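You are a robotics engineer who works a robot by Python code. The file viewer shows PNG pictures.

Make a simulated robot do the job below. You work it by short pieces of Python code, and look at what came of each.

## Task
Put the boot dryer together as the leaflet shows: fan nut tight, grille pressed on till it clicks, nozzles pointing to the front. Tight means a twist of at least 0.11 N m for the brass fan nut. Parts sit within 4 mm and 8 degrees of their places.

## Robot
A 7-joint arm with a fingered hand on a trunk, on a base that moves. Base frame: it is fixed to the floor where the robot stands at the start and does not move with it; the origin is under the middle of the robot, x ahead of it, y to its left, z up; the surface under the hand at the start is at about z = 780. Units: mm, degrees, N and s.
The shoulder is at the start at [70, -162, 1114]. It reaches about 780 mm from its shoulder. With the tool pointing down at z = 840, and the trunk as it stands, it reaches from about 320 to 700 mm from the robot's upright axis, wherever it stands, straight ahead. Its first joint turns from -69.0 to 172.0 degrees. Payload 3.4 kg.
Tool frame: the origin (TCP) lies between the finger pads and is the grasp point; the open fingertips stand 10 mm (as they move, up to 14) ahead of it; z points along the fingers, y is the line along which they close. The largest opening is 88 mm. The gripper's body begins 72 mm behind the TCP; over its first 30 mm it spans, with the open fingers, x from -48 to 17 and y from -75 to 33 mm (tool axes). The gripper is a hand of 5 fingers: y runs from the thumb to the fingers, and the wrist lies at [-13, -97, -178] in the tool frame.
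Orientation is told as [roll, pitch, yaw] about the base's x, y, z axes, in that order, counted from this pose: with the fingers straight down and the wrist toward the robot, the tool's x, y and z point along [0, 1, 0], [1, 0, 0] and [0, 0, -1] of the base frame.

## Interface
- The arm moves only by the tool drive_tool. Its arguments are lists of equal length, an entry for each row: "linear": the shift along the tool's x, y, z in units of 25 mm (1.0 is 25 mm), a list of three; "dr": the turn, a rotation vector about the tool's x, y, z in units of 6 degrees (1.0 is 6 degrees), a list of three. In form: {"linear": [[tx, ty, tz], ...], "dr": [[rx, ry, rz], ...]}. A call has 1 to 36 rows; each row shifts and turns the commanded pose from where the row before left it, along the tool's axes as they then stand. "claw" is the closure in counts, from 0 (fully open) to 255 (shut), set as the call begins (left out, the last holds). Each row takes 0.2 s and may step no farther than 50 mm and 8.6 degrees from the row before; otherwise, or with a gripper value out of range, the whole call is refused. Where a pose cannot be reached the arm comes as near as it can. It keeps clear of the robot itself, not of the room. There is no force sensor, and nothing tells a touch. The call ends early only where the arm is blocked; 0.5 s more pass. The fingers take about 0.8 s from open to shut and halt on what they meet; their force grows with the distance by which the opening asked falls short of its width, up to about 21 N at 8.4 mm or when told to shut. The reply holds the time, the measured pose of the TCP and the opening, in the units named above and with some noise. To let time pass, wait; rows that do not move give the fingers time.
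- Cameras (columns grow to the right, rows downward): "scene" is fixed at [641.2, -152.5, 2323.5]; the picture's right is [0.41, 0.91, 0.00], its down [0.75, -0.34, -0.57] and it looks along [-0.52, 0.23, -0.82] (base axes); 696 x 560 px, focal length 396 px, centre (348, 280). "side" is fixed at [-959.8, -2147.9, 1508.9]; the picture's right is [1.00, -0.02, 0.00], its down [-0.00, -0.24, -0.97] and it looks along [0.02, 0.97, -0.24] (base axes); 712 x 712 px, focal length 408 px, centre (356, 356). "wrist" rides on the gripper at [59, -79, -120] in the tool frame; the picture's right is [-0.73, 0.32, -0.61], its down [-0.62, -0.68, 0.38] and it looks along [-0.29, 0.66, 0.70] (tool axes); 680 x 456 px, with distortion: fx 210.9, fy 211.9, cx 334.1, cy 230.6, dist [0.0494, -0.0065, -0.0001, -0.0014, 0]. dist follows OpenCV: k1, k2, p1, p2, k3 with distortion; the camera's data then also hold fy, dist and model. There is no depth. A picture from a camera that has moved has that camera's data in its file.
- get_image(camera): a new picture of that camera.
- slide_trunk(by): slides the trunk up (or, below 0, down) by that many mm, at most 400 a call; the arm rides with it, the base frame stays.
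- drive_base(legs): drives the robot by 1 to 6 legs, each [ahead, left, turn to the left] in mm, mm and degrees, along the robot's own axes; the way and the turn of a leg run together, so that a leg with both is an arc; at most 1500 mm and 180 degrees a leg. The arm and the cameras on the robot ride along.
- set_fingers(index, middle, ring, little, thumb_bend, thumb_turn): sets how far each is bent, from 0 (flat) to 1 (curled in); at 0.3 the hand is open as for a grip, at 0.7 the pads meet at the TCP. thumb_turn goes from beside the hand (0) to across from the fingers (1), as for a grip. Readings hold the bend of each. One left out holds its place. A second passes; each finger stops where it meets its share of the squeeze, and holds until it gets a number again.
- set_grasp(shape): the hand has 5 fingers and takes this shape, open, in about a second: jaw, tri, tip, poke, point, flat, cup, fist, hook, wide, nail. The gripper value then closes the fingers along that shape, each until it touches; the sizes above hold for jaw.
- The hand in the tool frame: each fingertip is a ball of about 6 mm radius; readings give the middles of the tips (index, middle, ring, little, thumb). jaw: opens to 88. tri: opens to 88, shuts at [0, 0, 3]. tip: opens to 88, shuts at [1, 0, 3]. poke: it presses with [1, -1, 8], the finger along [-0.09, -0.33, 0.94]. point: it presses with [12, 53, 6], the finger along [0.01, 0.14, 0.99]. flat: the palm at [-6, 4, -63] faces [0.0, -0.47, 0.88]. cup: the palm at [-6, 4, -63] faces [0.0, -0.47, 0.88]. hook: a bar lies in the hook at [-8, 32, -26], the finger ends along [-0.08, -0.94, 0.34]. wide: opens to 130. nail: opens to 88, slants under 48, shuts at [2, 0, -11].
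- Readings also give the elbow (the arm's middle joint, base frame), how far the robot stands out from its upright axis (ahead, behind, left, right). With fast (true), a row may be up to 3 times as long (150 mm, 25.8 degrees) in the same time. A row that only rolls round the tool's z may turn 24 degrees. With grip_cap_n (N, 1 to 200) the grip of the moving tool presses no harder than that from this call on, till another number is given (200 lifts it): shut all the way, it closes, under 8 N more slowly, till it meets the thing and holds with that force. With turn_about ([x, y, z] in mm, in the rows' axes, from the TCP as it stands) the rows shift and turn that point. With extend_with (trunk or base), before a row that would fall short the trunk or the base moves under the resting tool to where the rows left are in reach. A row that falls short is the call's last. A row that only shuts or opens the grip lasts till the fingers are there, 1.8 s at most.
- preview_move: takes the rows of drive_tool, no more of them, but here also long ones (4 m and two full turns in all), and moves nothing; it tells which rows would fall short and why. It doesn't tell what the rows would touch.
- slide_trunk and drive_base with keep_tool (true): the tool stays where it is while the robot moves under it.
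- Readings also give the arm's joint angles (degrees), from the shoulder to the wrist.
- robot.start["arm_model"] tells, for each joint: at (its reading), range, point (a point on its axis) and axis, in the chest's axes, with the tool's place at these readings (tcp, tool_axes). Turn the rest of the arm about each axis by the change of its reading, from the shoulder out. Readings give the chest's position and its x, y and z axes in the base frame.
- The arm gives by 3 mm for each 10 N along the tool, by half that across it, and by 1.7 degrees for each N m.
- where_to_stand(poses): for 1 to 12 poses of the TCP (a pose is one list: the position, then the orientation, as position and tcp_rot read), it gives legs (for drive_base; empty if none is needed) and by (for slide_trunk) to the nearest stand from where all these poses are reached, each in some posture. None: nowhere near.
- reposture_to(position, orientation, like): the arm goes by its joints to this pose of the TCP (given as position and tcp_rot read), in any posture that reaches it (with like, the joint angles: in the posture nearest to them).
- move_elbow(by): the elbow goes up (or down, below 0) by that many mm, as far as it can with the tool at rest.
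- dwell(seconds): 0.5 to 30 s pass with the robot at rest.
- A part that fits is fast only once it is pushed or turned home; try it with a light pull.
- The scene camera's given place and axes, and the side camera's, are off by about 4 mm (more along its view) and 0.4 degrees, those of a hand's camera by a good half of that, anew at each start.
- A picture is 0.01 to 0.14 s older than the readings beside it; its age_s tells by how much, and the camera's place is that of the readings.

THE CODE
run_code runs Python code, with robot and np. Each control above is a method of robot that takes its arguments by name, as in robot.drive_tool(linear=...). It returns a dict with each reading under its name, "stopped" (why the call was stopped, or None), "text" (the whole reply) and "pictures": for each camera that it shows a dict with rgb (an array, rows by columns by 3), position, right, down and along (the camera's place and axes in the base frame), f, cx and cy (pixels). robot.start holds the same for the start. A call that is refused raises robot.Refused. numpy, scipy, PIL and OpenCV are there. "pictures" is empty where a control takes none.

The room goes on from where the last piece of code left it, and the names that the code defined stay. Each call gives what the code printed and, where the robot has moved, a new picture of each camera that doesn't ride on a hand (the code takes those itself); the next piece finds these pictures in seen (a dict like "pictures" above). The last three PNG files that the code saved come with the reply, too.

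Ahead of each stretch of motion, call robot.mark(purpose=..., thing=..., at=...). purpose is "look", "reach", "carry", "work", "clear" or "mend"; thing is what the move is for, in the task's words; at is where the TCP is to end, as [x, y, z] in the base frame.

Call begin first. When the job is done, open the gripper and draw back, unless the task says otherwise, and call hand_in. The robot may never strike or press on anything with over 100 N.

Request:
begin()

```text
The code runs in /workdir/runs/start0.
time: 0.0
position: [406.6, 94.6, 1052.1]
tcp_rot: [0.1, 0.0, -0.2]
opening: 87.3
shape: jaw
bend: [0.3, 0.3, 0.3, 0.3, 0.3, 0.97]
fingertips: [[5.4, 48.9, 2.1], [-9.4, 50.9, 2.9], [-22.6, 49.7, 0.1], [-36.5, 48.4, -16.1], [-0.1, -50.1, 0.9]]
joint angles: [126.7, 7.0, -100.2, 113.8, 85.5, -80.8, 107.3]
elbow: [322.1, -167.7, 1296.0]
trunk travel left (down, up): [-600.0, 340.0]
robot x, y, heading: [1.5, 3.2, -0.2]
stands out: [471.0, 261.0, 261.0, 261.0]
chest position: [0.2, -1.5, 1113.9]
chest axes: [[1.0, 0.0, -0.0007], [0.0, 1.0, 0.0006], [0.0007, -0.0006, 1.0]]
at 0 s; pictures: scene, side
```

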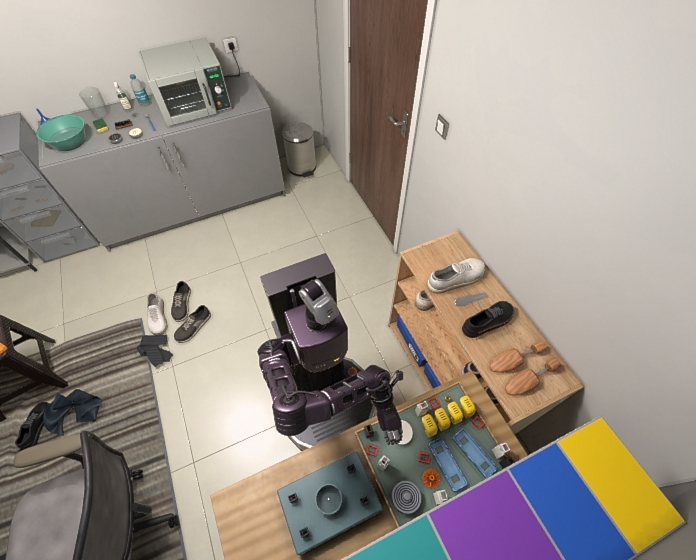

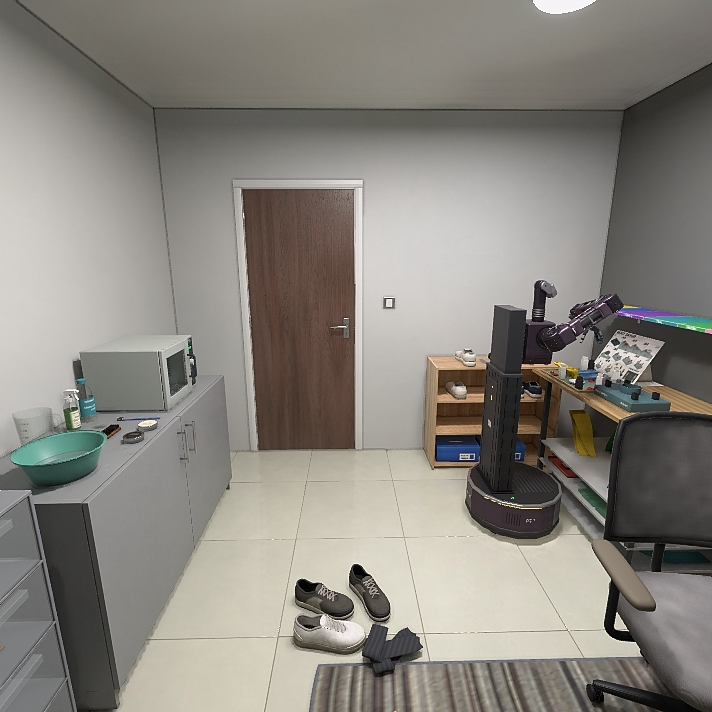

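```python
from PIL import Image
import cv2, json
print({k:v for k,v in robot.start.items() if k not in('pictures',)})
w=robot.get_image(camera='wrist')
print(w.keys())
p=w['pictures']['wrist']
print({k:v for k,v in p.items() if k!='rgb'})
Image.fromarray(p['rgb']).resize((1360,912),Image.LANCZOS).save('w0.png')
s=robot.get_image(camera='scene')['pictures']['scene']
print({k:v for k,v in s.items() if k!='rgb'})
Image.fromarray(s['rgb']).crop((260,360,540,560)).resize((1400,1000),Image.LANCZOS).save('s0.png')
d=robot.get_image(camera='side')['pictures']['side']
Image.fromarray(d['rgb']).crop((512,270,712,450)).resize((1200,1080),Image.LANCZOS).save('d0.png')
```

```text
{'stopped': None, 'text': 'time: 0.0\nposition: [406.6, 94.6, 1052.1]\ntcp_rot: [0.1, 0.0, -0.2]\nopening: 87.3\nshape: jaw\nbend: [0.3, 0.3, 0.3, 0.3, 0.3, 0.97]\nfingertips: [[5.4, 48.9, 2.1], [-9.4, 50.9, 2.9], [-22.6, 49.7, 0.1], [-36.5, 48.4, -16.1], [-0.1, -50.1, 0.9]]\njoint angles: [126.7, 7.0, -100.2, 113.8, 85.5, -80.8, 107.3]\nelbow: [322.1, -167.7, 1296.0]\ntrunk travel left (down, up): [-600.0, 340.0]\nrobot x, y, heading: [1.5, 3.2, -0.2]\nstands out: [471.0, 261.0, 261.0, 261.0]\nchest position: [0.2, -1.5, 1113.9]\nchest axes: [[1.0, 0.0, -0.0007], [0.0, 1.0, 0.0006], [0.0007, -0.0006, 1.0]]', 'time': 0.0, 'position': [406.6, 94.6, 1052.1], 'tcp_rot': [0.1, 0.0, -0.2], 'opening': 87.3, 'shape': 'jaw', 'bend': [0.3, 0.3, 0.3, 0.3, 0.3, 0.97], 'fingertips': [[5.4, 48.9, 2.1], [-9.4, 50.9, 2.9], [-22.6, 49.7, 0.1], [-36.5, 48.4, -16.1], [-0.1, -50.1, 0.9]], 'joint angles': [126.7, 7.0, -100.2, 113.8, 85.5, -80.8, 107.3], 'elbow': [322.1, -167.7, 1296.0], 'trunk travel left (down, up)': [-600.0, 340.0], 'robot x, y, heading': [1.5, 3.2, -0.2], 'stands out': [471.0, 261.0, 261.0, 261.0], 'chest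 position': [0.2, -1.5, 1113.9], 'chest axes': [[1.0, 0.0, -0.0007], [0.0, 1.0, 0.0006], [0.0007, -0.0006, 1.0]], 'arm_model': {'at': [126.65, 7.0, -100.18, 113.85, 85.47, -80.79, 107.35], 'range': [[-66.0, 170.0], [-23.0, 147.0], [-147.0, 147.0], [2.0, 144.0], [-164.0, 164.0], [-81.0, 81.0], [-172.0, 172.0]], 'point': [[69.2, -94.4, 0.1], [69.2, -160.9, 0.2], [143.0, -172.2, 55.1], [320.9, -170.6, 181.4], [332.5, -83.8, 170.6], [308.2, 83.6, 116.5], [341.3, 83.5, 72.7]], 'axis': [[0.0, -1.0, 0.0006], [0.5975, -0.0005, -0.8019], [0.7959, -0.1215, 0.5931], [-0.5708, 0.176, 0.802], [-0.1372, 0.9426, -0.3045], [0.762, 0.2968, 0.5756], [0.6028, -0.0002, -0.7979]], 'slides': [False, False, False, False, False, False, False], 'tcp': [405.3, 96.2, -61.2], 'tool_axes': [[0.0013, 1.0, 0.0007], [1.0, -0.0013, 0.0013], [0.0013, 0.0007, -1.0]]}}
dict_keys(['stopped', 'text', 'taken', 'pictures'])
{'position': array([ 327.1,  153.5, 1172.1]), 'right': array([ 0.3235, -0.7279,  0.6046]), 'down': array([-0.6822, -0.6222, -0.3841]), 'along': array([ 0.6556, -0.2882, -0.6979]), 'f': 210.9, 'cx': 334.1, 'cy': 230.6, 'fy': 211.9, 'dist': array([ 0.0494, -0.0065, -0.0001, -0.0014,  0.    ]), 'model': 'radial', 'age_s': 0.046}
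{'position': array([ 641.2, -152.5, 2323.5]), 'right': array([0.411 , 0.9116, 0.    ]), 'down': array([ 0.7494, -0.3379, -0.5695]), 'along': array([-0.5191,  0.2341, -0.822 ]), 'f': 395.8, 'cx': 348.0, 'cy': 280.0, 'age_s': 0.047}
at 0 s; pictures: w0.png, s0.png, d0.png
```

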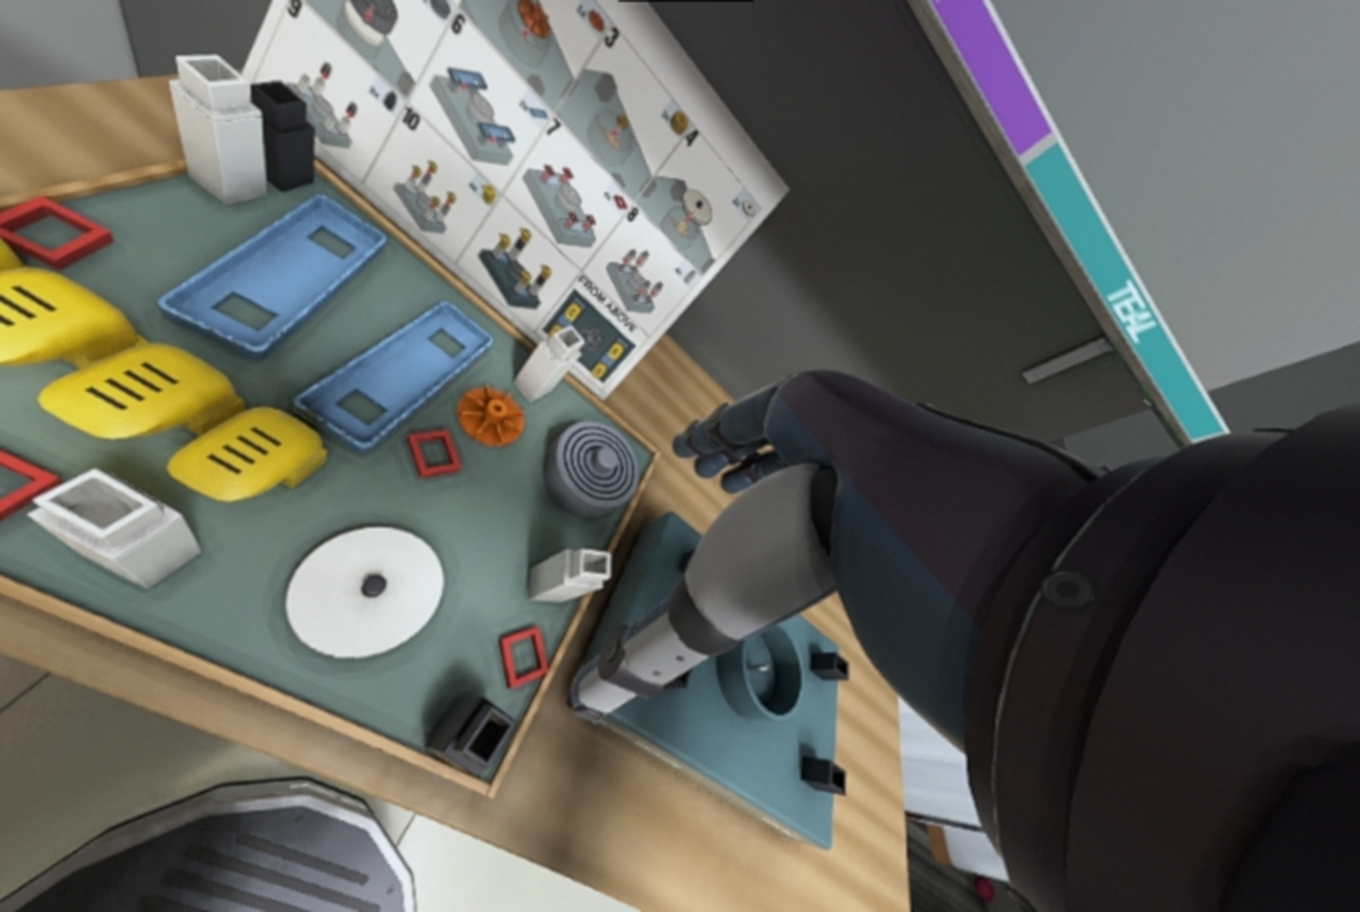

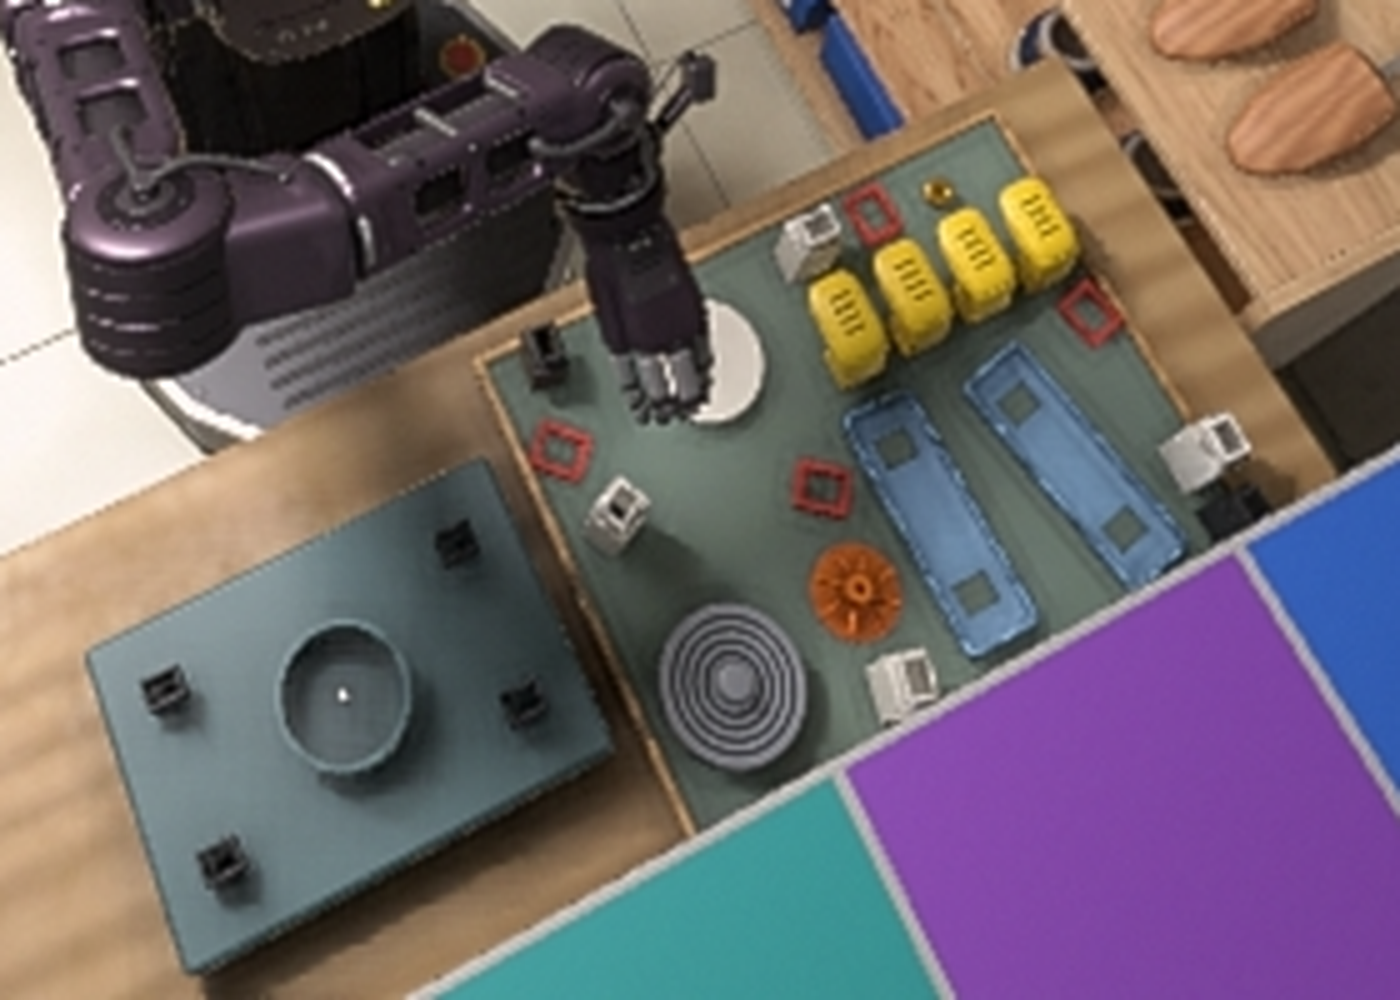

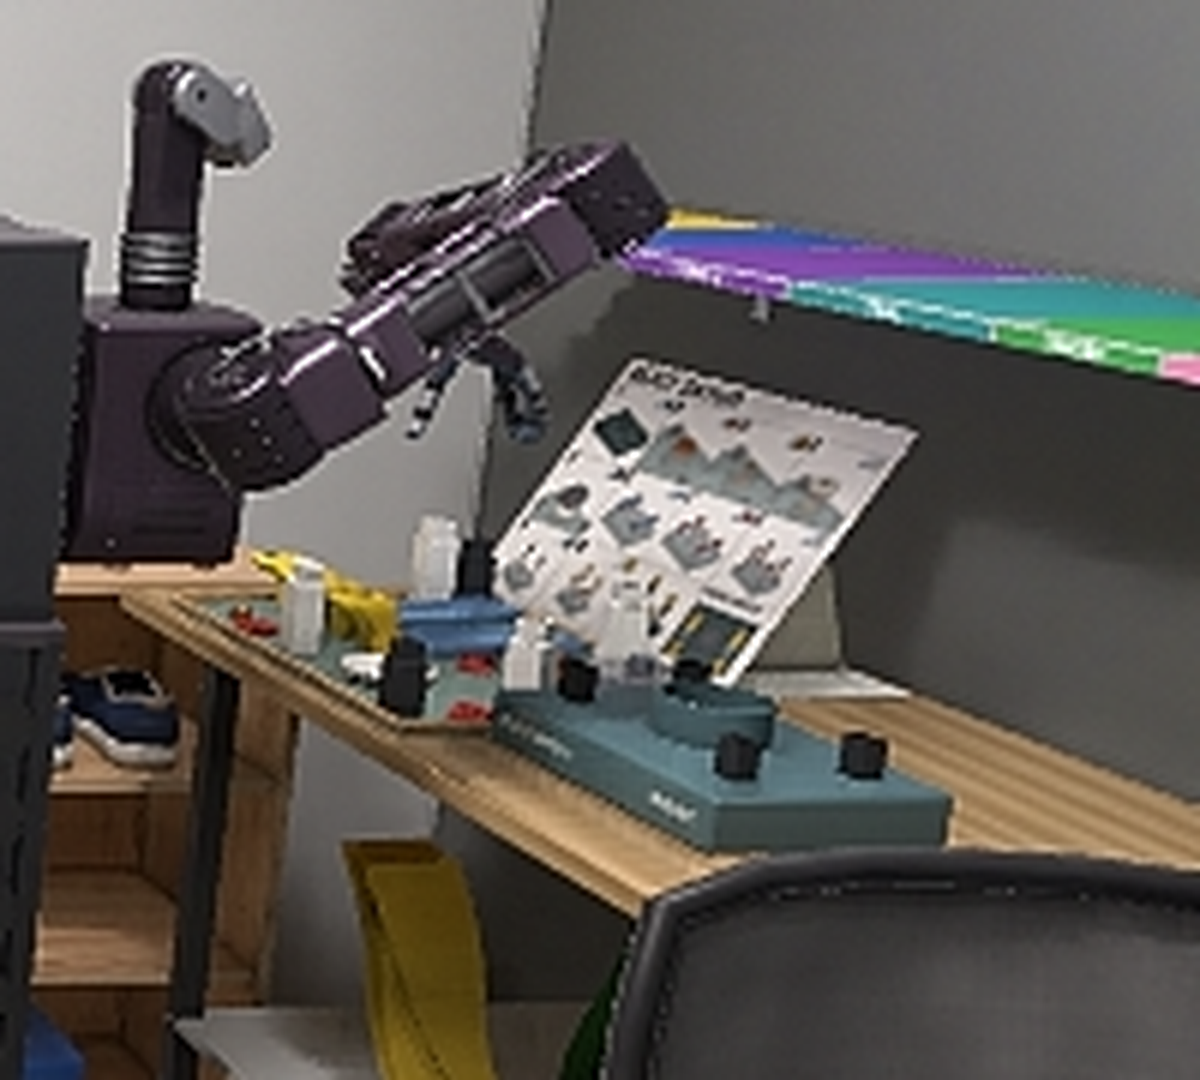

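```python
from scipy.spatial.transform import Rotation as Rot
np.set_printoptions(precision=1,suppress=True,linewidth=160)
def camR(p): return np.array([p['right'],p['down'],p['along']],float)
def KK(p): return np.array([[p['f'],0,p['cx']],[0,p.get('fy',p['f']),p['cy']],[0,0,1.]])
def DD(p): return np.array(p.get('dist',np.zeros(5)),float)
def proj(p,X):
    X=np.array(X,float); sh=X.shape; X=X.reshape(-1,3)
    c=(X-p['position'])@camR(p).T
    z=np.maximum(c[:,2],1e-3)
    x=c[:,0]/z;y=c[:,1]/z
    k1,k2,p1,p2,k3=DD(p); r2=x*x+y*y
    bad=(r2>5.5)|(c[:,2]<=0)
    r2=np.minimum(r2,5.5)
    g=1+k1*r2+k2*r2**2+k3*r2**3
    xd=x*g+2*p1*x*y+p2*(r2+2*x*x); yd=y*g+p1*(r2+2*y*y)+2*p2*x*y
    u=np.c_[xd*p['f']+p['cx'],yd*p.get('fy',p['f'])+p['cy']]
    u[bad]=-1e4
    return u.reshape(sh[:-1]+(2,))
def ray(p,uv):
    uv=np.array(uv,float).reshape(1,1,2)
    n=cv2.undistortPointsIter(uv,KK(p),DD(p),None,None,(3,60,1e-9)).ravel()
    d=np.array([n[0],n[1],1])@camR(p); return d/np.linalg.norm(d)
def onz(p,uv,z):
    d=ray(p,uv); return p['position']+d*(z-p['position'][2])/d[2]
def tri(obs):
    A=np.zeros((3,3));b=np.zeros(3)
    for p,uv in obs:
        d=ray(p,uv);M=np.eye(3)-np.outer(d,d)
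        A+=M;b+=M@p['position']
    X=np.linalg.solve(A,b)
    return X,[np.round(proj(p,X)-uv,1) for p,uv in obs]
def grab(cam,n=4):
    ps=[robot.get_image(camera=cam)['pictures'][cam] for i in range(n)]
    p=dict(ps[-1]); p['rgb']=np.mean([q['rgb'].astype(float) for q in ps],0).round().astype(np.uint8)
    for k in('position','right','down','along'): p[k]=np.mean([q[k] for q in ps],0)
    return p
def crop(p,box,s,name=None,gamma=1):
    im=p['rgb']
    if gamma!=1: im=(255*(im/255.)**gamma).astype(np.uint8)
    im=Image.fromarray(im).crop(box); im=im.resize((im.width*s,im.height*s),Image.BICUBIC)
    if name: im.save(name)
    return im
S0=grab('scene',8);D0=grab('side',8);W0=grab('wrist',8)
def sc(u,v): return (260+u/5-.5,360+v/5-.5)
def sd(u,v): return (512+u/6-.5,270+v/6-.5)
def wr(u,v): return (u/2-.5,v/2-.5)
print('tray near right',tri([(S0,sc(478,362)),(W0,wr(492,795)),(D0,sd(400,727))]))
print('base near right top',tri([(S0,sc(88,655)),(W0,wr(832,845)),(D0,sd(715,808))]))
print('base far right top',tri([(S0,sc(188,968)),(D0,sd(950,797))]))
print('shelf teal/purple',tri([(S0,sc(838,770)),(W0,wr(1058,137)),(D0,sd(790,285))]))
print('leaflet top right',tri([(W0,wr(789,188)),(D0,sd(918,432))]))
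print('leaflet bottom right',tri([(W0,wr(606,397)),(D0,sd(730,690))]))
print('table corner',tri([(S0,sc(1055,58)),(D0,sd(122,594))]))
for n,uv in dict(fan=(857,588),nut=(938,190),grille=(735,680),shaft=(343,694)).items(): print(n,onz(S0,sc(*uv),800))
```

```text
tray near right (array([321.6,  14.4, 782.5]), [array([-1.5,  4.6]), array([-8.1,  4.4]), array([-1. , -1.4])])
base near right top (array([ 395.1, -307.3,  824.3]), [array([-1.5,  5.2]), array([-5. ,  4.5]), array([-1.2, -2.1])])
base far right top (array([ 582. , -303.4,  822.5]), [array([-1.2,  4.3]), array([-2.9, -0.5])])
shelf teal/purple (array([ 648.8,   51.6, 1192.4]), [array([-2.2,  2.6]), array([-8.4,  1.5]), array([-1. , -1.3])])
leaflet top right (array([ 847.8,  110.4, 1040.3]), [array([-2. ,  2.3]), array([ 0.4, -0.9])])
leaflet bottom right (array([707.6, 109. , 779.7]), [array([-0.7,  0.4]), array([ 0.3, -0.2])])
table corner (array([293.1, 557.7, 760.6]), [array([-0.2,  3.3]), array([-1.8, -1. ])])
fan [558.8 201.3 800. ]
nut [343.4 404.  800. ]
grille [573.5  96.3 800. ]
shaft [ 471.6 -150.   800. ]
at 0 s; pictures: none, as the robot has not moved
```

```python
def rect(p,O,U,V,w,h,s,name=None,gamma=1):
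    O,U,V=[np.array(a,float) for a in(O,U,V)]
    a,b=np.meshgrid((np.arange(int(w*s))+.5)/s,(np.arange(int(h*s))+.5)/s)
    X=O+a[...,None]*U+b[...,None]*V
    uv=proj(p,X).astype(np.float32)
    im=cv2.remap(p['rgb'],uv[...,0],uv[...,1],cv2.INTER_CUBIC)
    if gamma!=1: im=(255*(im/255.)**gamma).astype(np.uint8)
    if name: Image.fromarray(im).save(name)
    return im
def top(p,x0,x1,y0,y1,z,s,name=None,grid=50,gamma=1):
    # picture up = +x, picture left = +y
    im=np.ascontiguousarray(rect(p,[x1,y1,z],[0,-1,0],[-1,0,0],y1-y0,x1-x0,s,gamma=gamma))
    if grid:
        for x in np.arange(np.ceil(x0/grid)*grid,x1,grid):
            v=int((x1-x)*s); cv2.putText(im,'%d'%x,(2,v+4),0,.45,(255,0,255),1)
            for y in np.arange(np.ceil(y0/grid)*grid,y1,grid):
                u=int((y1-y)*s); cv2.drawMarker(im,(u,v),(255,0,255),cv2.MARKER_CROSS,7,1)
        for y in np.arange(np.ceil(y0/grid)*grid,y1,grid):
            cv2.putText(im,'%d'%y,(int((y1-y)*s)-14,12),0,.45,(255,0,255),1)
    if name: Image.fromarray(im).save(name)
    return im
top(W0,280,740,-20,560,783,2.2,'a.png')
top(S0,280,740,-340,560,783,1.6,'b.png')
dn=np.array([-140,0,-260.]);dn/=np.linalg.norm(dn)
rect(W0,[855,540,1053],[0,-1,0],dn,460,330,3,'c.png')
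AM=robot.start['arm_model']
AP=np.array(AM['point']);AA=np.array(AM['axis']);AA/=np.linalg.norm(AA,axis=1)[:,None];AQ=np.array(AM['at']);AR=np.array(AM['range'])
R0=np.array([[0,1,0],[1,0,0],[0,0,-1.]]).T
def Rof(r,p,y): return Rot.from_euler('xyz',[r,p,y],degrees=True).as_matrix()@R0
def eul(R): return Rot.from_matrix(R@R0.T).as_euler('xyz',degrees=True)
def fk(q,chest):
    R=np.eye(3);t=np.zeros(3);pts=[];axs=[]
    for i in range(7):
        pts.append(R@AP[i]+t+chest);axs.append(R@AA[i])
        Ri=cv2.Rodrigues(AA[i]*np.radians(q[i]-AQ[i]))[0]
        t=R@(AP[i]-Ri@AP[i])+t;R=R@Ri
    return R@np.array(AM['tcp'])+t+chest,R@np.array(AM['tool_axes']).T,np.array(pts),np.array(axs)
print(fk(AQ,np.array(robot.start['chest position'])))
print(fk(np.zeros(7),np.zeros(3)))
r=robot.preview_move(linear=[[0,0,2]],dr=[[0,0,0]]);print(r)
```

```text
(array([ 405.5,   94.7, 1052.7]), array([[ 0.,  1.,  0.],
       [ 1., -0.,  0.],
       [ 0.,  0., -1.]]), array([[  69.4,  -95.9, 1114. ],
       [  69.4, -162.4, 1114.1],
       [ 143.2, -173.7, 1169. ],
       [ 321.1, -172.1, 1295.3],
       [ 332.7,  -85.3, 1284.5],
       [ 308.4,   82.1, 1230.4],
       [ 341.5,   82. , 1186.6]]), array([[ 0. , -1. ,  0. ],
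       [ 0.6, -0. , -0.8],
       [ 0.8, -0.1,  0.6],
       [-0.6,  0.2,  0.8],
       [-0.1,  0.9, -0.3],
       [ 0.8,  0.3,  0.6],
       [ 0.6, -0. , -0.8]]))
(array([  39.9, -148.8, -770.3]), array([[-0. ,  0.8, -0.6],
       [ 1. , -0. , -0. ],
       [-0. , -0.6, -0.8]]), array([[  69.2,  -94.4,    0.1],
       [  69.2, -160.9,    0.1],
       [  69.2, -161. ,  -92.6],
       [  97.9, -161.2, -308.9],
       [  69.5, -161.2, -392.4],
       [  69.6, -161.3, -570. ],
       [  69.5, -161.4, -624.9]]), array([[ 0., -1.,  0.],
       [-1., -0., -0.],
       [ 0., -0., -1.],
       [ 0., -1.,  0.],
       [ 0., -0., -1.],
       [ 0., -1.,  0.],
       [ 0., -0., -1.]]))
{'stopped': None, 'text': 'every row is in reach\nfingertips at the last pose, as now bent (base frame): [[455.0, 100.0, 1000.0], [456.0, 86.0, 999.0], [456.0, 72.0, 1002.0], [454.0, 59.0, 1018.0], [356.0, 96.0, 1001.0]]', 'every row is in reach': '', 'fingertips at the last pose, as now bent (base frame)': [[455.0, 100.0, 1000.0], [456.0, 86.0, 999.0], [456.0, 72.0, 1002.0], [454.0, 59.0, 1018.0], [356.0, 96.0, 1001.0]], 'pictures': {}}
at 0 s; pictures: scene, side, a.png, b.png, c.png
```

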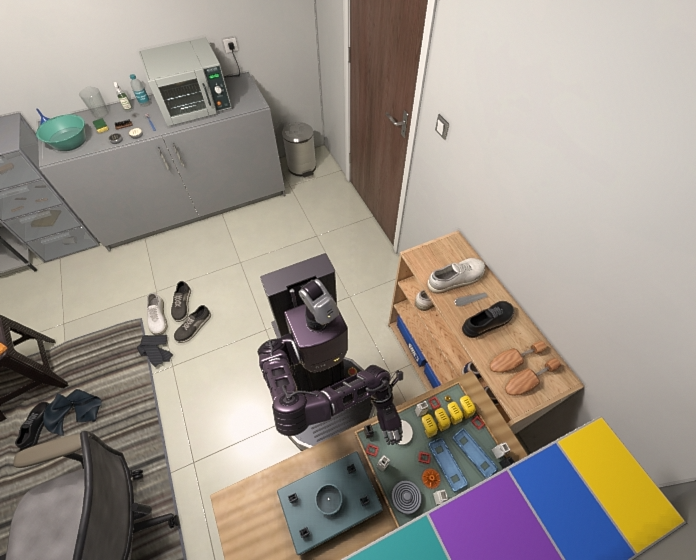

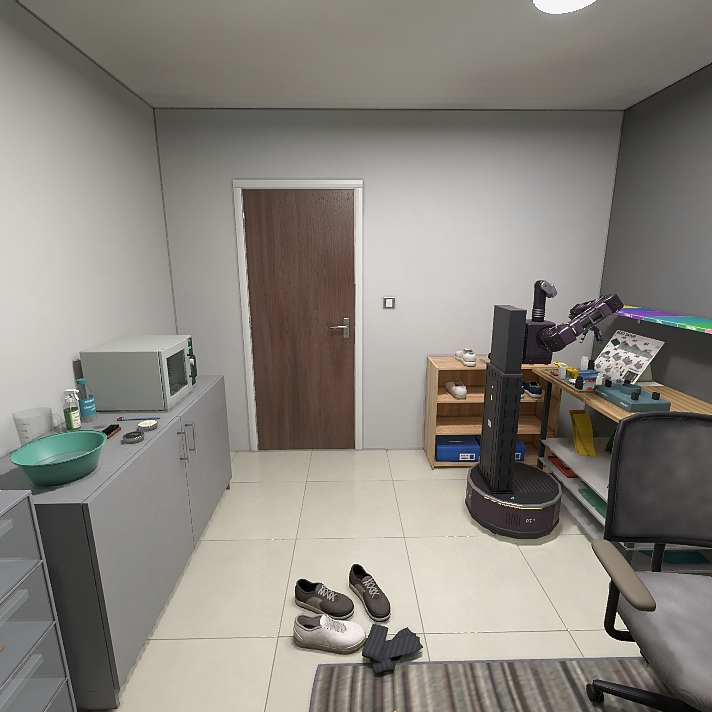

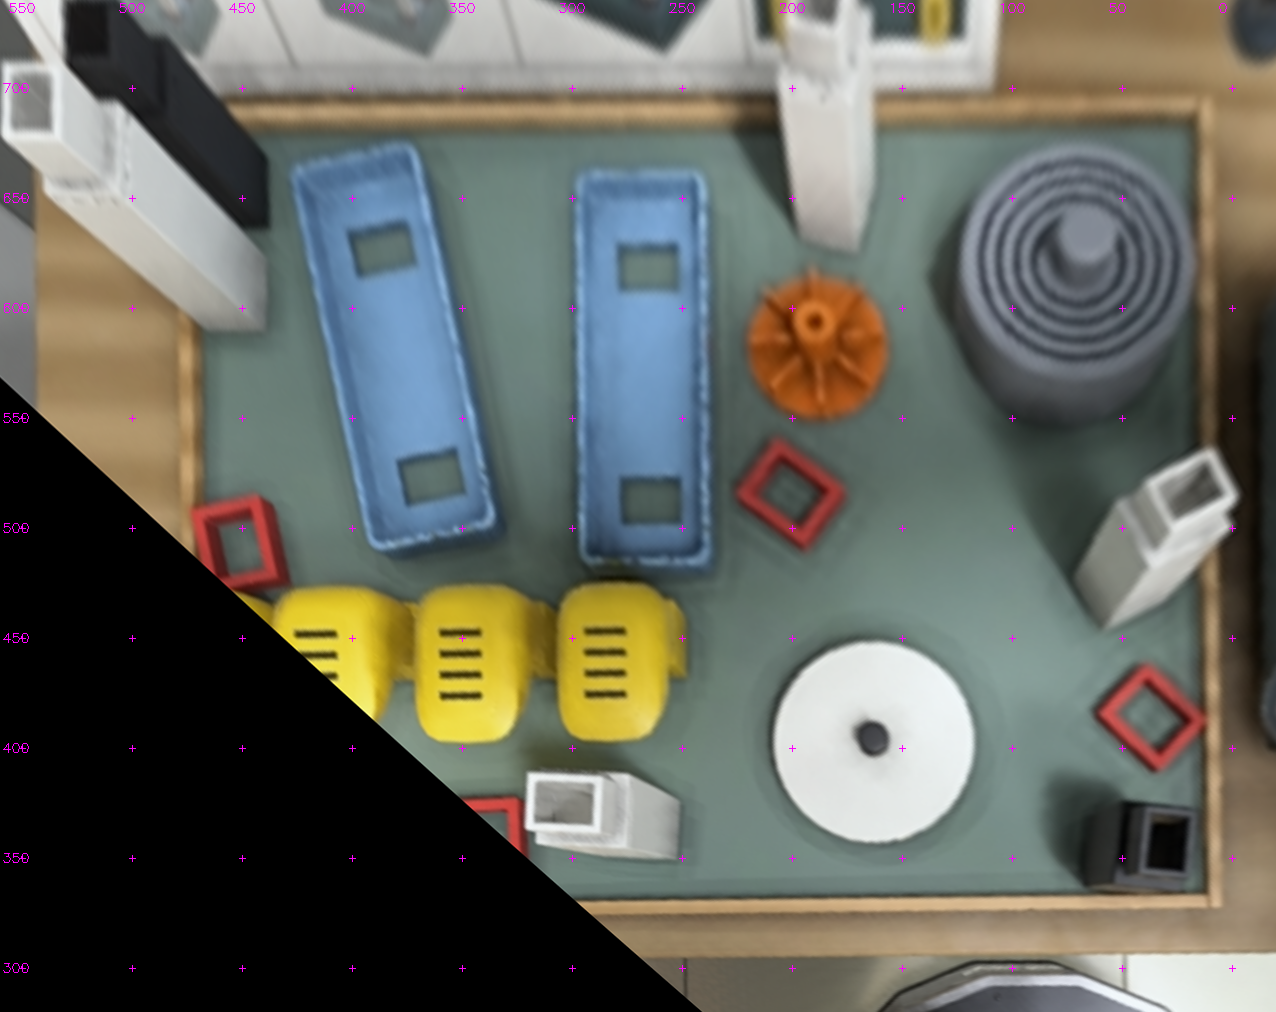

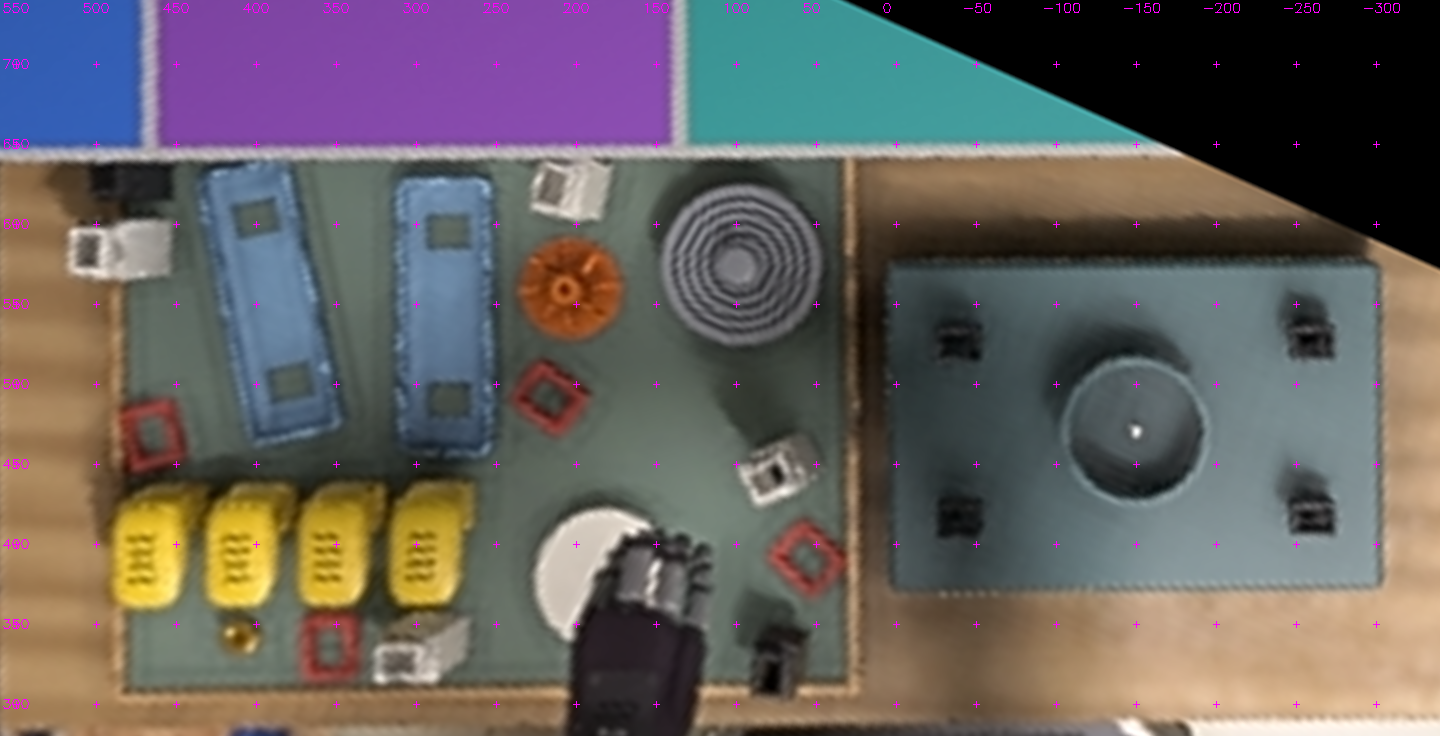

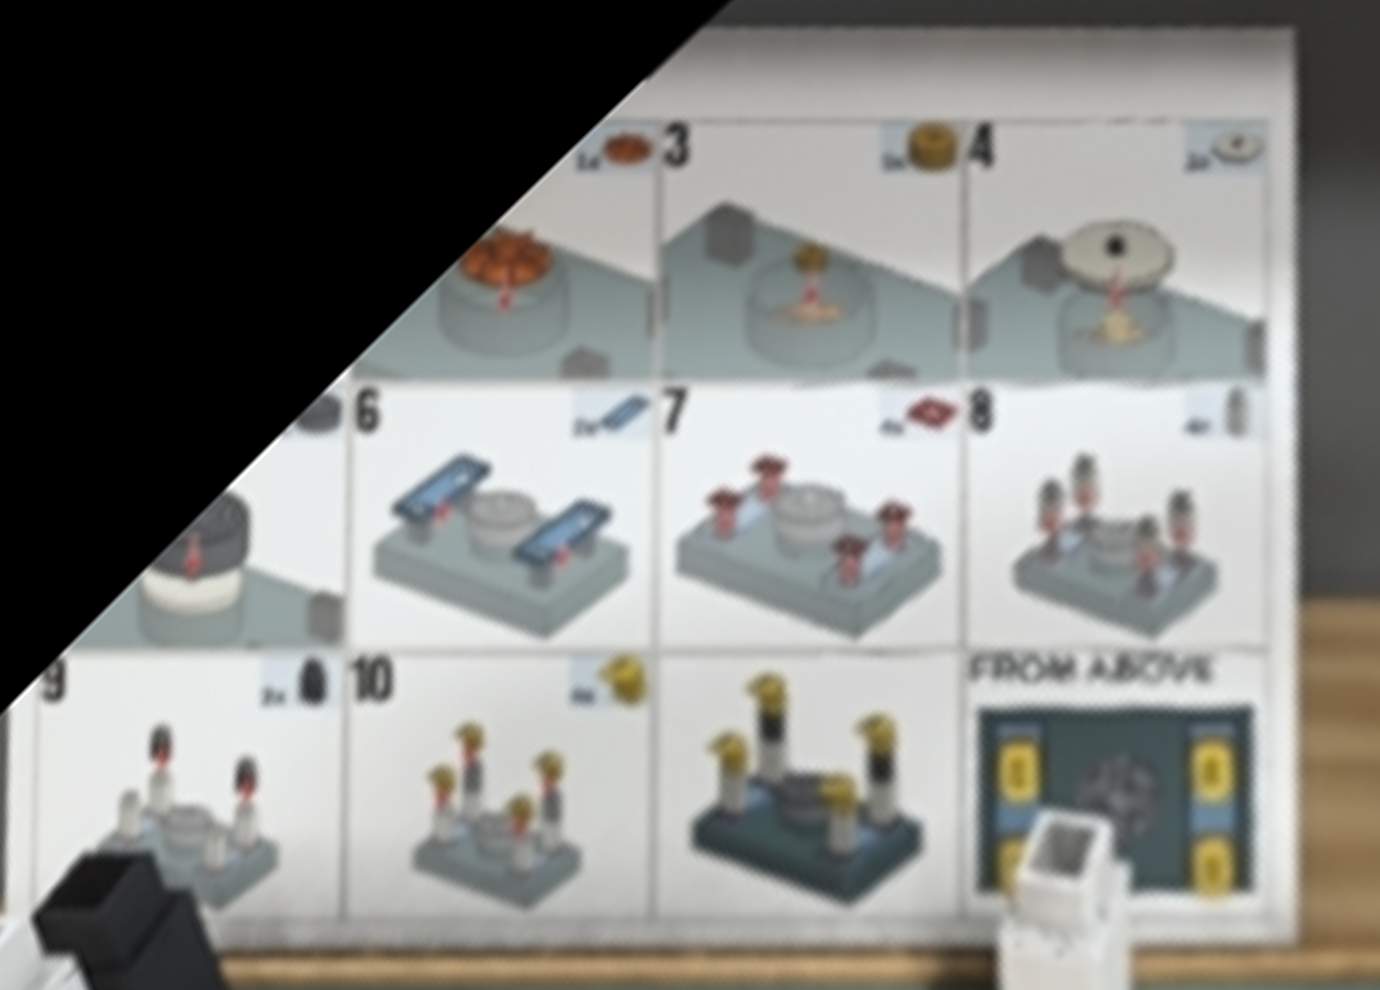

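```python
np.set_printoptions(precision=2,suppress=True,linewidth=160)
for i in range(5):
    w=robot.get_image(camera='wrist');p=w['pictures']['wrist']
    print(p['position'],np.round(p['along']*1000,1),p['age_s'],w['taken'])
print(w['text'])
from scipy.optimize import least_squares
def ik(P,R,chest,head=0,q0=None,w=0.02):
    q0=AQ.copy() if q0 is None else np.array(q0,float)
    H=Rot.from_euler('z',head,degrees=True).as_matrix()
    Pl=H.T@(np.array(P,float)-chest);Rl=H.T@R
    def f(q):
        p,r,pts,_=fk(q,np.zeros(3))
        return np.r_[p-Pl,cv2.Rodrigues(r@Rl.T)[0].ravel()*200,w*(q-q0)]
    s=least_squares(f,np.clip(q0,AR[:,0]+1.1,AR[:,1]-1.1),bounds=(AR[:,0]+1,AR[:,1]-1))
    return s.x,np.linalg.norm(s.fun[:6]),fk(s.x,np.zeros(3))[2]@H.T+chest
ch=np.array([0,0,1114.])
for name,P in dict(fan=(580,190,805),nut=(360,395,795),house=(490,-160,850),filt=(403,163,800)).items():
    for yaw in(-90,-60,-30,0,30,60,90,120,150):
        q,e,pts=ik(P,Rof(0,0,yaw),ch);print(name,yaw,np.round(q),round(e,1),np.round(pts[3]))
```

```text
[ 327.1  153.5 1172.1] [ 655.6 -288.2 -697.9] 0.046 
[ 327.1  153.5 1172.1] [ 655.6 -288.2 -697.9] 0.046 
[ 327.1  153.5 1172.1] [ 655.6 -288.2 -697.9] 0.046 
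[ 327.1  153.5 1172.1] [ 655.6 -288.2 -697.9] 0.046 
[ 327.1  153.5 1172.1] [ 655.6 -288.2 -697.9] 0.046 
taken
fan -90 [  87.  -22. -120.   40.   91.  -80.  151.] 94.7 [ 345.  -22. 1084.]
fan -60 [  82.  -22. -111.   41.   67.  -80.  127.] 62.4 [ 342.  -20. 1065.]
fan -30 [ 73. -22. -91.  40.  38. -80.  99.] 24.1 [ 332.  -19. 1032.]
fan 0 [  85.  -21. -121.   44.   68.  -55.   83.] 0.0 [ 346.  -26. 1077.]
fan 30 [  86.  -12. -117.   52.   73.  -39.   52.] 0.0 [ 364.  -71. 1079.]
fan 60 [ 76. -10. -94.  40.  91. -42. -14.] 0.1 [ 359.  -80. 1040.]
fan 90 [ 74. -20. -77.  12. 103. -59. -70.] 17.2 [ 341.  -28. 1044.]
fan 120 [ 75. -20. -74.  12. 103. -71. -96.] 51.7 [ 342.  -29. 1048.]
fan 150 [  78.  -22.  -93.   12.  117.  -80. -120.] 82.7 [ 339.  -20. 1055.]
nut -90 [ 73. -22. -97.  66.  77. -80. 171.] 183.0 [ 333.  -19. 1032.]
nut -60 [  72.  -22. -100.   74.   57.  -80.  156.] 166.6 [ 330.  -19. 1024.]
nut -30 [ 63. -22. -96.  75.  34. -80. 126.] 136.8 [314. -19. 987.]
nut 0 [ 53. -22. -90.  78.  15. -80.  96.] 99.3 [289. -19. 947.]
nut 30 [ 55. -22. -90.  75.  19. -67.  70.] 67.3 [294. -19. 954.]
nut 60 [ 58. -22. -90.  70.  35. -52.  39.] 46.7 [304. -19. 970.]
nut 90 [ 62. -22. -90.  63.  64. -43.  -4.] 46.3 [313. -19. 986.]
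nut 120 [ 65. -22. -90.  58.  91. -46. -48.] 66.5 [319. -19. 997.]
nut 150 [ 67. -22. -90.  56. 102. -56. -80.] 97.9 [ 323.  -19. 1005.]
house -90 [ 111.   15. -141.   95.   96.  -80.  160.] 0.0 [ 361. -222. 1201.]
house -60 [ 109.   25. -134.  109.   71.  -80.  146.] 0.0 [ 349. -273. 1189.]
house -30 [ 104.   38. -127.  118.   50.  -76.  121.] 0.0 [ 322. -335. 1160.]
house 0 [ 104.   49. -127.  120.   42.  -56.   92.] 0.0 [ 287. -379. 1151.]
house 30 [ 109.   53. -134.  114.   55.  -30.   53.] 0.0 [ 269. -394. 1161.]
house 60 [  85.   58. -100.  103.   98.  -41.  -22.] 0.0 [ 254. -409. 1092.]
house 90 [ 72.  51. -80.  88. 112. -66. -63.] 0.0 [ 275. -385. 1053.]
house 120 [ 83.  42. -96.  73. 126. -80. -96.] 0.1 [ 316. -346. 1081.]
house 150 [ 104.   22. -146.   64.  159.  -80. -139.] 4.3 [ 359. -261. 1164.]
filt -90 [  98.  -22. -127.   71.  111.  -80.  171.] 52.1 [ 347.  -24. 1135.]
filt -60 [  98.  -22. -125.   82.   91.  -80.  161.] 35.5 [ 346.  -23. 1137.]
filt -30 [  97.  -22. -124.   89.   74.  -80.  145.] 9.5 [ 347.  -23. 1133.]
filt 0 [  95.  -14. -122.   99.   54.  -75.  127.] 0.0 [ 363.  -61. 1123.]
filt 30 [  94.   -4. -122.  105.   41.  -60.  104.] 0.0 [ 376. -113. 1118.]
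filt 60 [  94.    2. -123.  103.   44.  -35.   72.] 0.0 [ 379. -147. 1121.]
filt 90 [  83.    8. -109.   93.   85.  -34.   -5.] 0.0 [ 375. -178. 1067.]
filt 120 [ 69.   4. -88.  77. 100. -62. -56.] 0.0 [ 360. -155. 1006.]
filt 150 [ 73.  -7. -92.  57. 113. -80. -91.] 0.1 [ 359.  -95. 1025.]
at 0 s; pictures: none, as the robot has not moved
```

```python
poses=[[365,398,792,0,0,90],[578,380,792,0,0,100],[650,452,835,0,0,0],[350,52,835,0,0,0],[545,-262,830,0,0,0],[435,-262,830,0,0,0],[545,-262,1010,0,0,0],[435,-45,950,0,0,0],[490,-262,830,0,0,90],[358,343,790,0,0,0],[440,445,830,0,0,0],[414,37,790,0,0,45]]
print(robot.where_to_stand(poses=poses)['text'])
print(robot.where_to_stand(poses=[poses[i] for i in(0,1,2,9,10)])['text'])
print(robot.where_to_stand(poses=[poses[i] for i in(0,1,3,4,5,6,7,8,9,11)])['text'])
print('rack foot',onz(D0,(431,469),0),onz(S0,(390,324),0),'rack top',tri([(S0,(399,251)),(D0,(428,356))]))
print('table leg',onz(D0,(540,468),0))
crop(D0,(400,330,712,600),4,'a.png',.7)
def stand(bx,by,h,tz):
    return np.array([bx,by,1114.+tz]),h
for st in[(0,200,0,0),(0,300,0,0),(10,260,20,0),(10,260,30,0),(10,260,20,80),(10,230,20,40),(10,230,30,60)]:
    c,h=stand(*st);out=[]
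    for P in poses:
        q,e,pts=ik(P[:3],Rof(*P[3:]),c,h,q0=[90,30,-100,90,60,-50,60]);out.append(int(e))
    print(st,out)
```

```text
legs: None
by: None
legs: [[0.0, 225.0, 0.0], [0.0, 0.0, 30.0]]
by: -100.0
legs: None
by: None
rack foot [-365.56  540.51    0.  ] [-388.07  617.19    0.  ] rack top (array([-393.04,  588.55,  819.81]), [array([-0.1, -5.4]), array([2.9, 2.6])])
table leg [437.27 541.19   0.  ]
(0, 200, 0, 0) [0, 26, 57, 25, 0, 0, 0, 0, 27, 0, 0, 0]
(0, 300, 0, 0) [0, 2, 5, 5, 0, 0, 0, 0, 71, 0, 0, 0]
(10, 260, 20, 0) [0, 0, 0, 44, 0, 0, 0, 0, 48, 0, 0, 0]
(10, 260, 30, 0) [0, 0, 0, 42, 0, 0, 0, 0, 52, 9, 0, 0]
(10, 260, 20, 80) [0, 0, 0, 1, 0, 0, 0, 0, 52, 4, 0, 0]
(10, 230, 20, 40) [0, 0, 0, 37, 0, 0, 0, 0, 34, 0, 0, 0]
(10, 230, 30, 60) [0, 0, 0, 26, 0, 0, 0, 0, 46, 6, 0, 0]
at 0 s; pictures: scene, side, a.png
```

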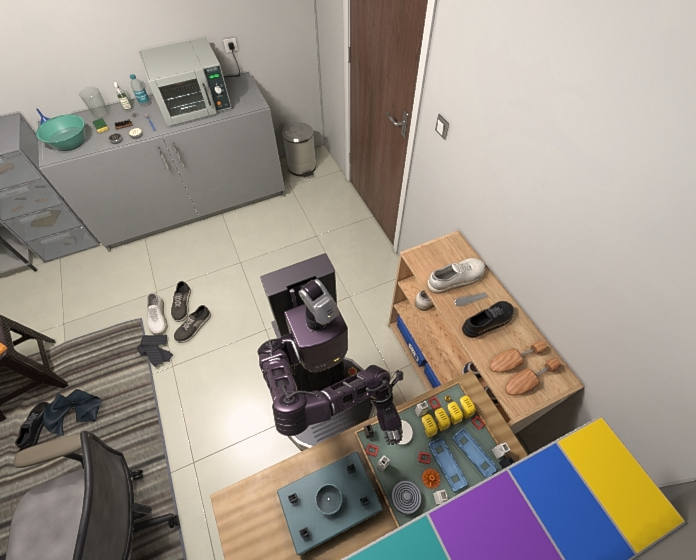

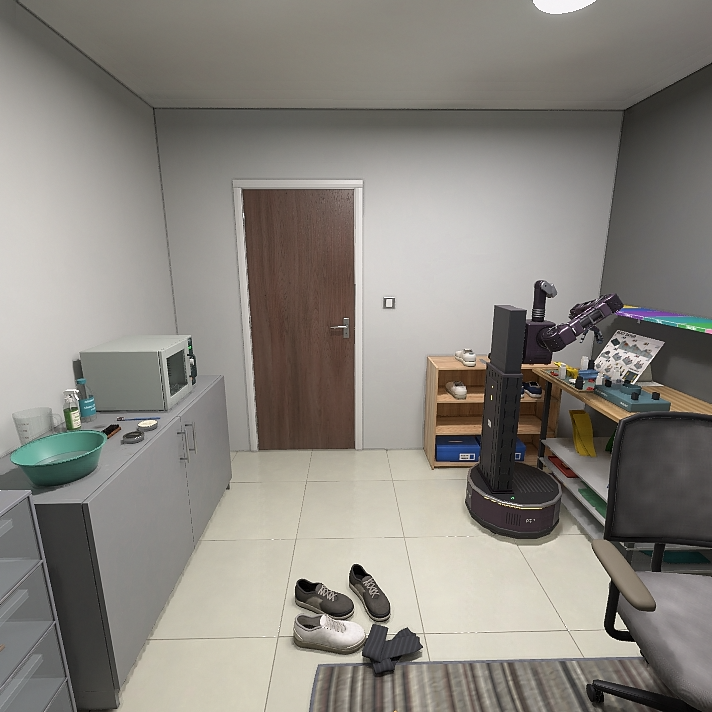

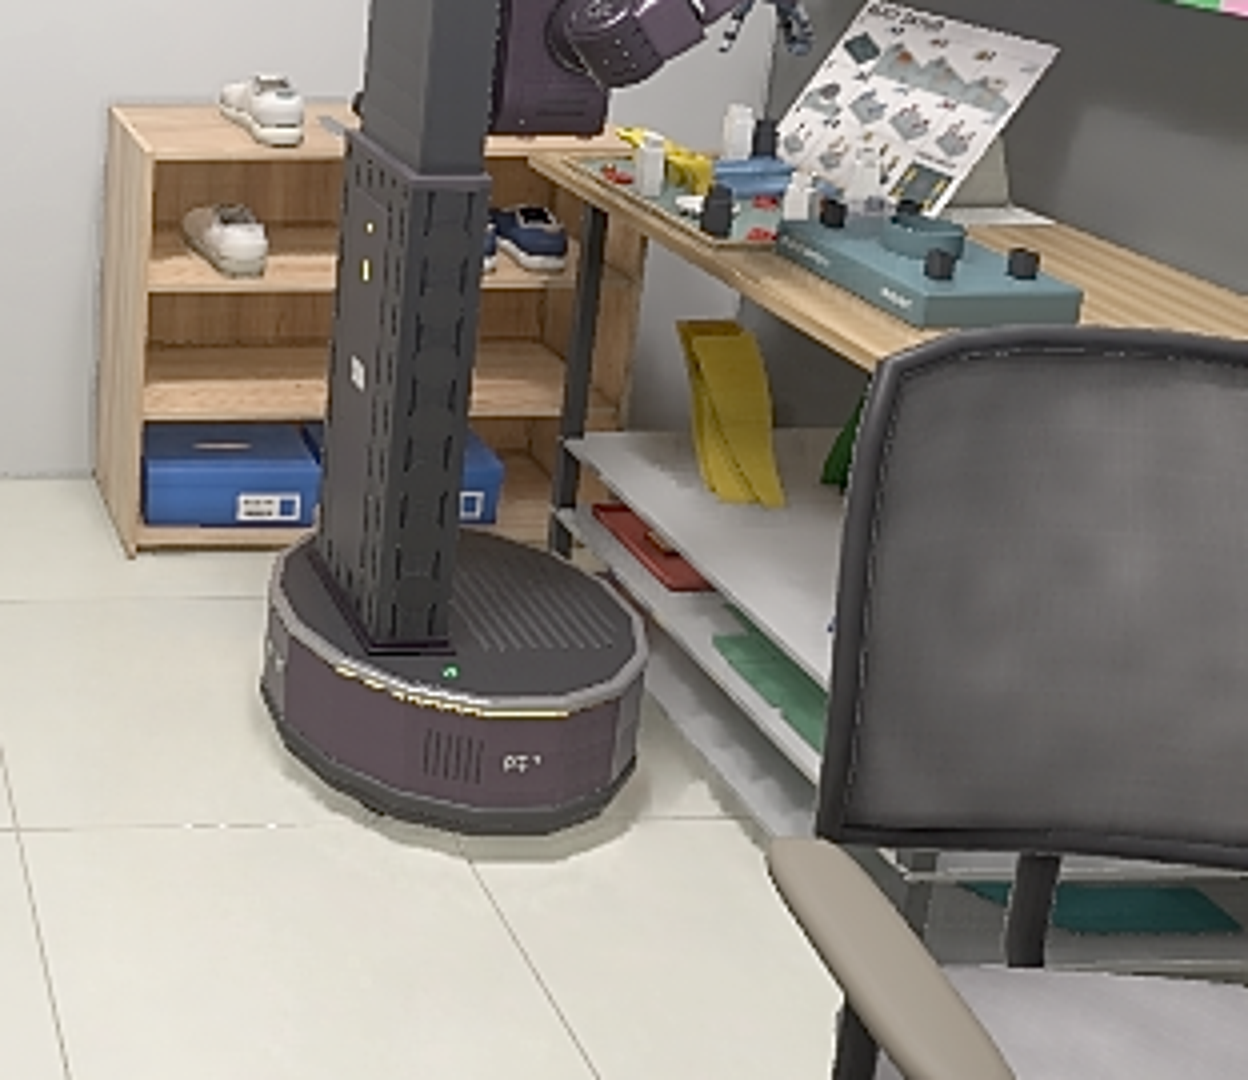

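```python
PA=dict(fan0=[580,190,805,0,0,0],fan30=[580,190,805,0,0,30],nut90=[365,398,792,0,0,90],nut60=[365,398,792,0,0,60],filt=[403,163,800,0,0,0],gr=[597,80,840,0,0,0],t1=[572,266,792,0,0,90],t1p=[490,-262,830,0,0,90],t1ph=[490,-262,900,0,0,90],t2=[578,380,792,0,0,100],h_90=[490,-155,850,0,0,-90],h90=[490,-155,850,0,0,90],h110=[490,-155,850,0,0,110])
print(list(PA))
for st in[(0,130,0,0),(30,130,0,0),(50,130,0,0),(50,150,0,0),(50,150,0,-60),(50,170,0,0),(30,150,10,0),(50,150,10,0),(50,150,-10,0)]:
    c,h=stand(*st);out=[]
    for P in PA.values():
        q,e,pts=ik(P[:3],Rof(*P[3:]),c,h,q0=[90,30,-100,90,60,-50,60-P[5]]);out.append(int(e))
    print(st,out)
print('lower shelf edge', [tri([(D0,(541.5,439.5)),(S0,(474,377))])])
for z in(330,350,370,390):print(z,onz(D0,(400+566/4,330+440/4),z),onz(D0,(400+820/4,330+790/4),z))
for z in(200,220,240):print(z,onz(D0,(400+556/4,330+513/4),z),onz(D0,(400+820/4,330+815/4),z))
```

```text
['fan0', 'fan30', 'nut90', 'nut60', 'filt', 'gr', 't1', 't1p', 't1ph', 't2', 'h_90', 'h90', 'h110']
(0, 130, 0, 0) [0, 0, 0, 0, 0, 0, 0, 0, 5, 50, 0, 0, 0]
(30, 130, 0, 0) [0, 0, 0, 0, 0, 0, 0, 0, 0, 32, 0, 0, 0]
(50, 130, 0, 0) [0, 0, 0, 0, 0, 0, 0, 0, 0, 21, 3, 0, 0]
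(50, 150, 0, 0) [0, 0, 0, 0, 0, 0, 0, 0, 0, 12, 6, 0, 0]
(50, 150, 0, -60) [0, 0, 0, 0, 0, 0, 0, 0, 17, 4, 26, 0, 0]
(50, 170, 0, 0) [0, 0, 0, 0, 0, 0, 0, 0, 8, 5, 7, 0, 0]
(30, 150, 10, 0) [0, 0, 0, 0, 0, 0, 0, 0, 14, 2, 31, 0, 0]
(50, 150, 10, 0) [0, 0, 0, 0, 0, 0, 0, 0, 0, 0, 40, 0, 0]
(50, 150, -10, 0) [0, 0, 0, 0, 0, 0, 0, 0, 1, 43, 0, 0, 0]
lower shelf edge [(array([331.48, 670.37, 272.53]), [array([-19.5, -13.1]), array([-5.1, 30.7])])]
330 [308.85 317.2  330.  ] [ 182.02 -576.2   330.  ]
350 [287.32 275.38 350.  ] [ 162.65 -602.87  350.  ]
370 [265.8  233.56 370.  ] [ 143.28 -629.53  370.  ]
390 [244.28 191.74 390.  ] [ 123.91 -656.2   390.  ]
200 [304.22 312.99 200.  ] [ 279.24 -449.42  200.  ]
220 [284.91 275.38 220.  ] [ 260.31 -475.37  220.  ]
240 [265.59 237.78 240.  ] [ 241.37 -501.32  240.  ]
at 0 s; pictures: none, as the robot has not moved
```

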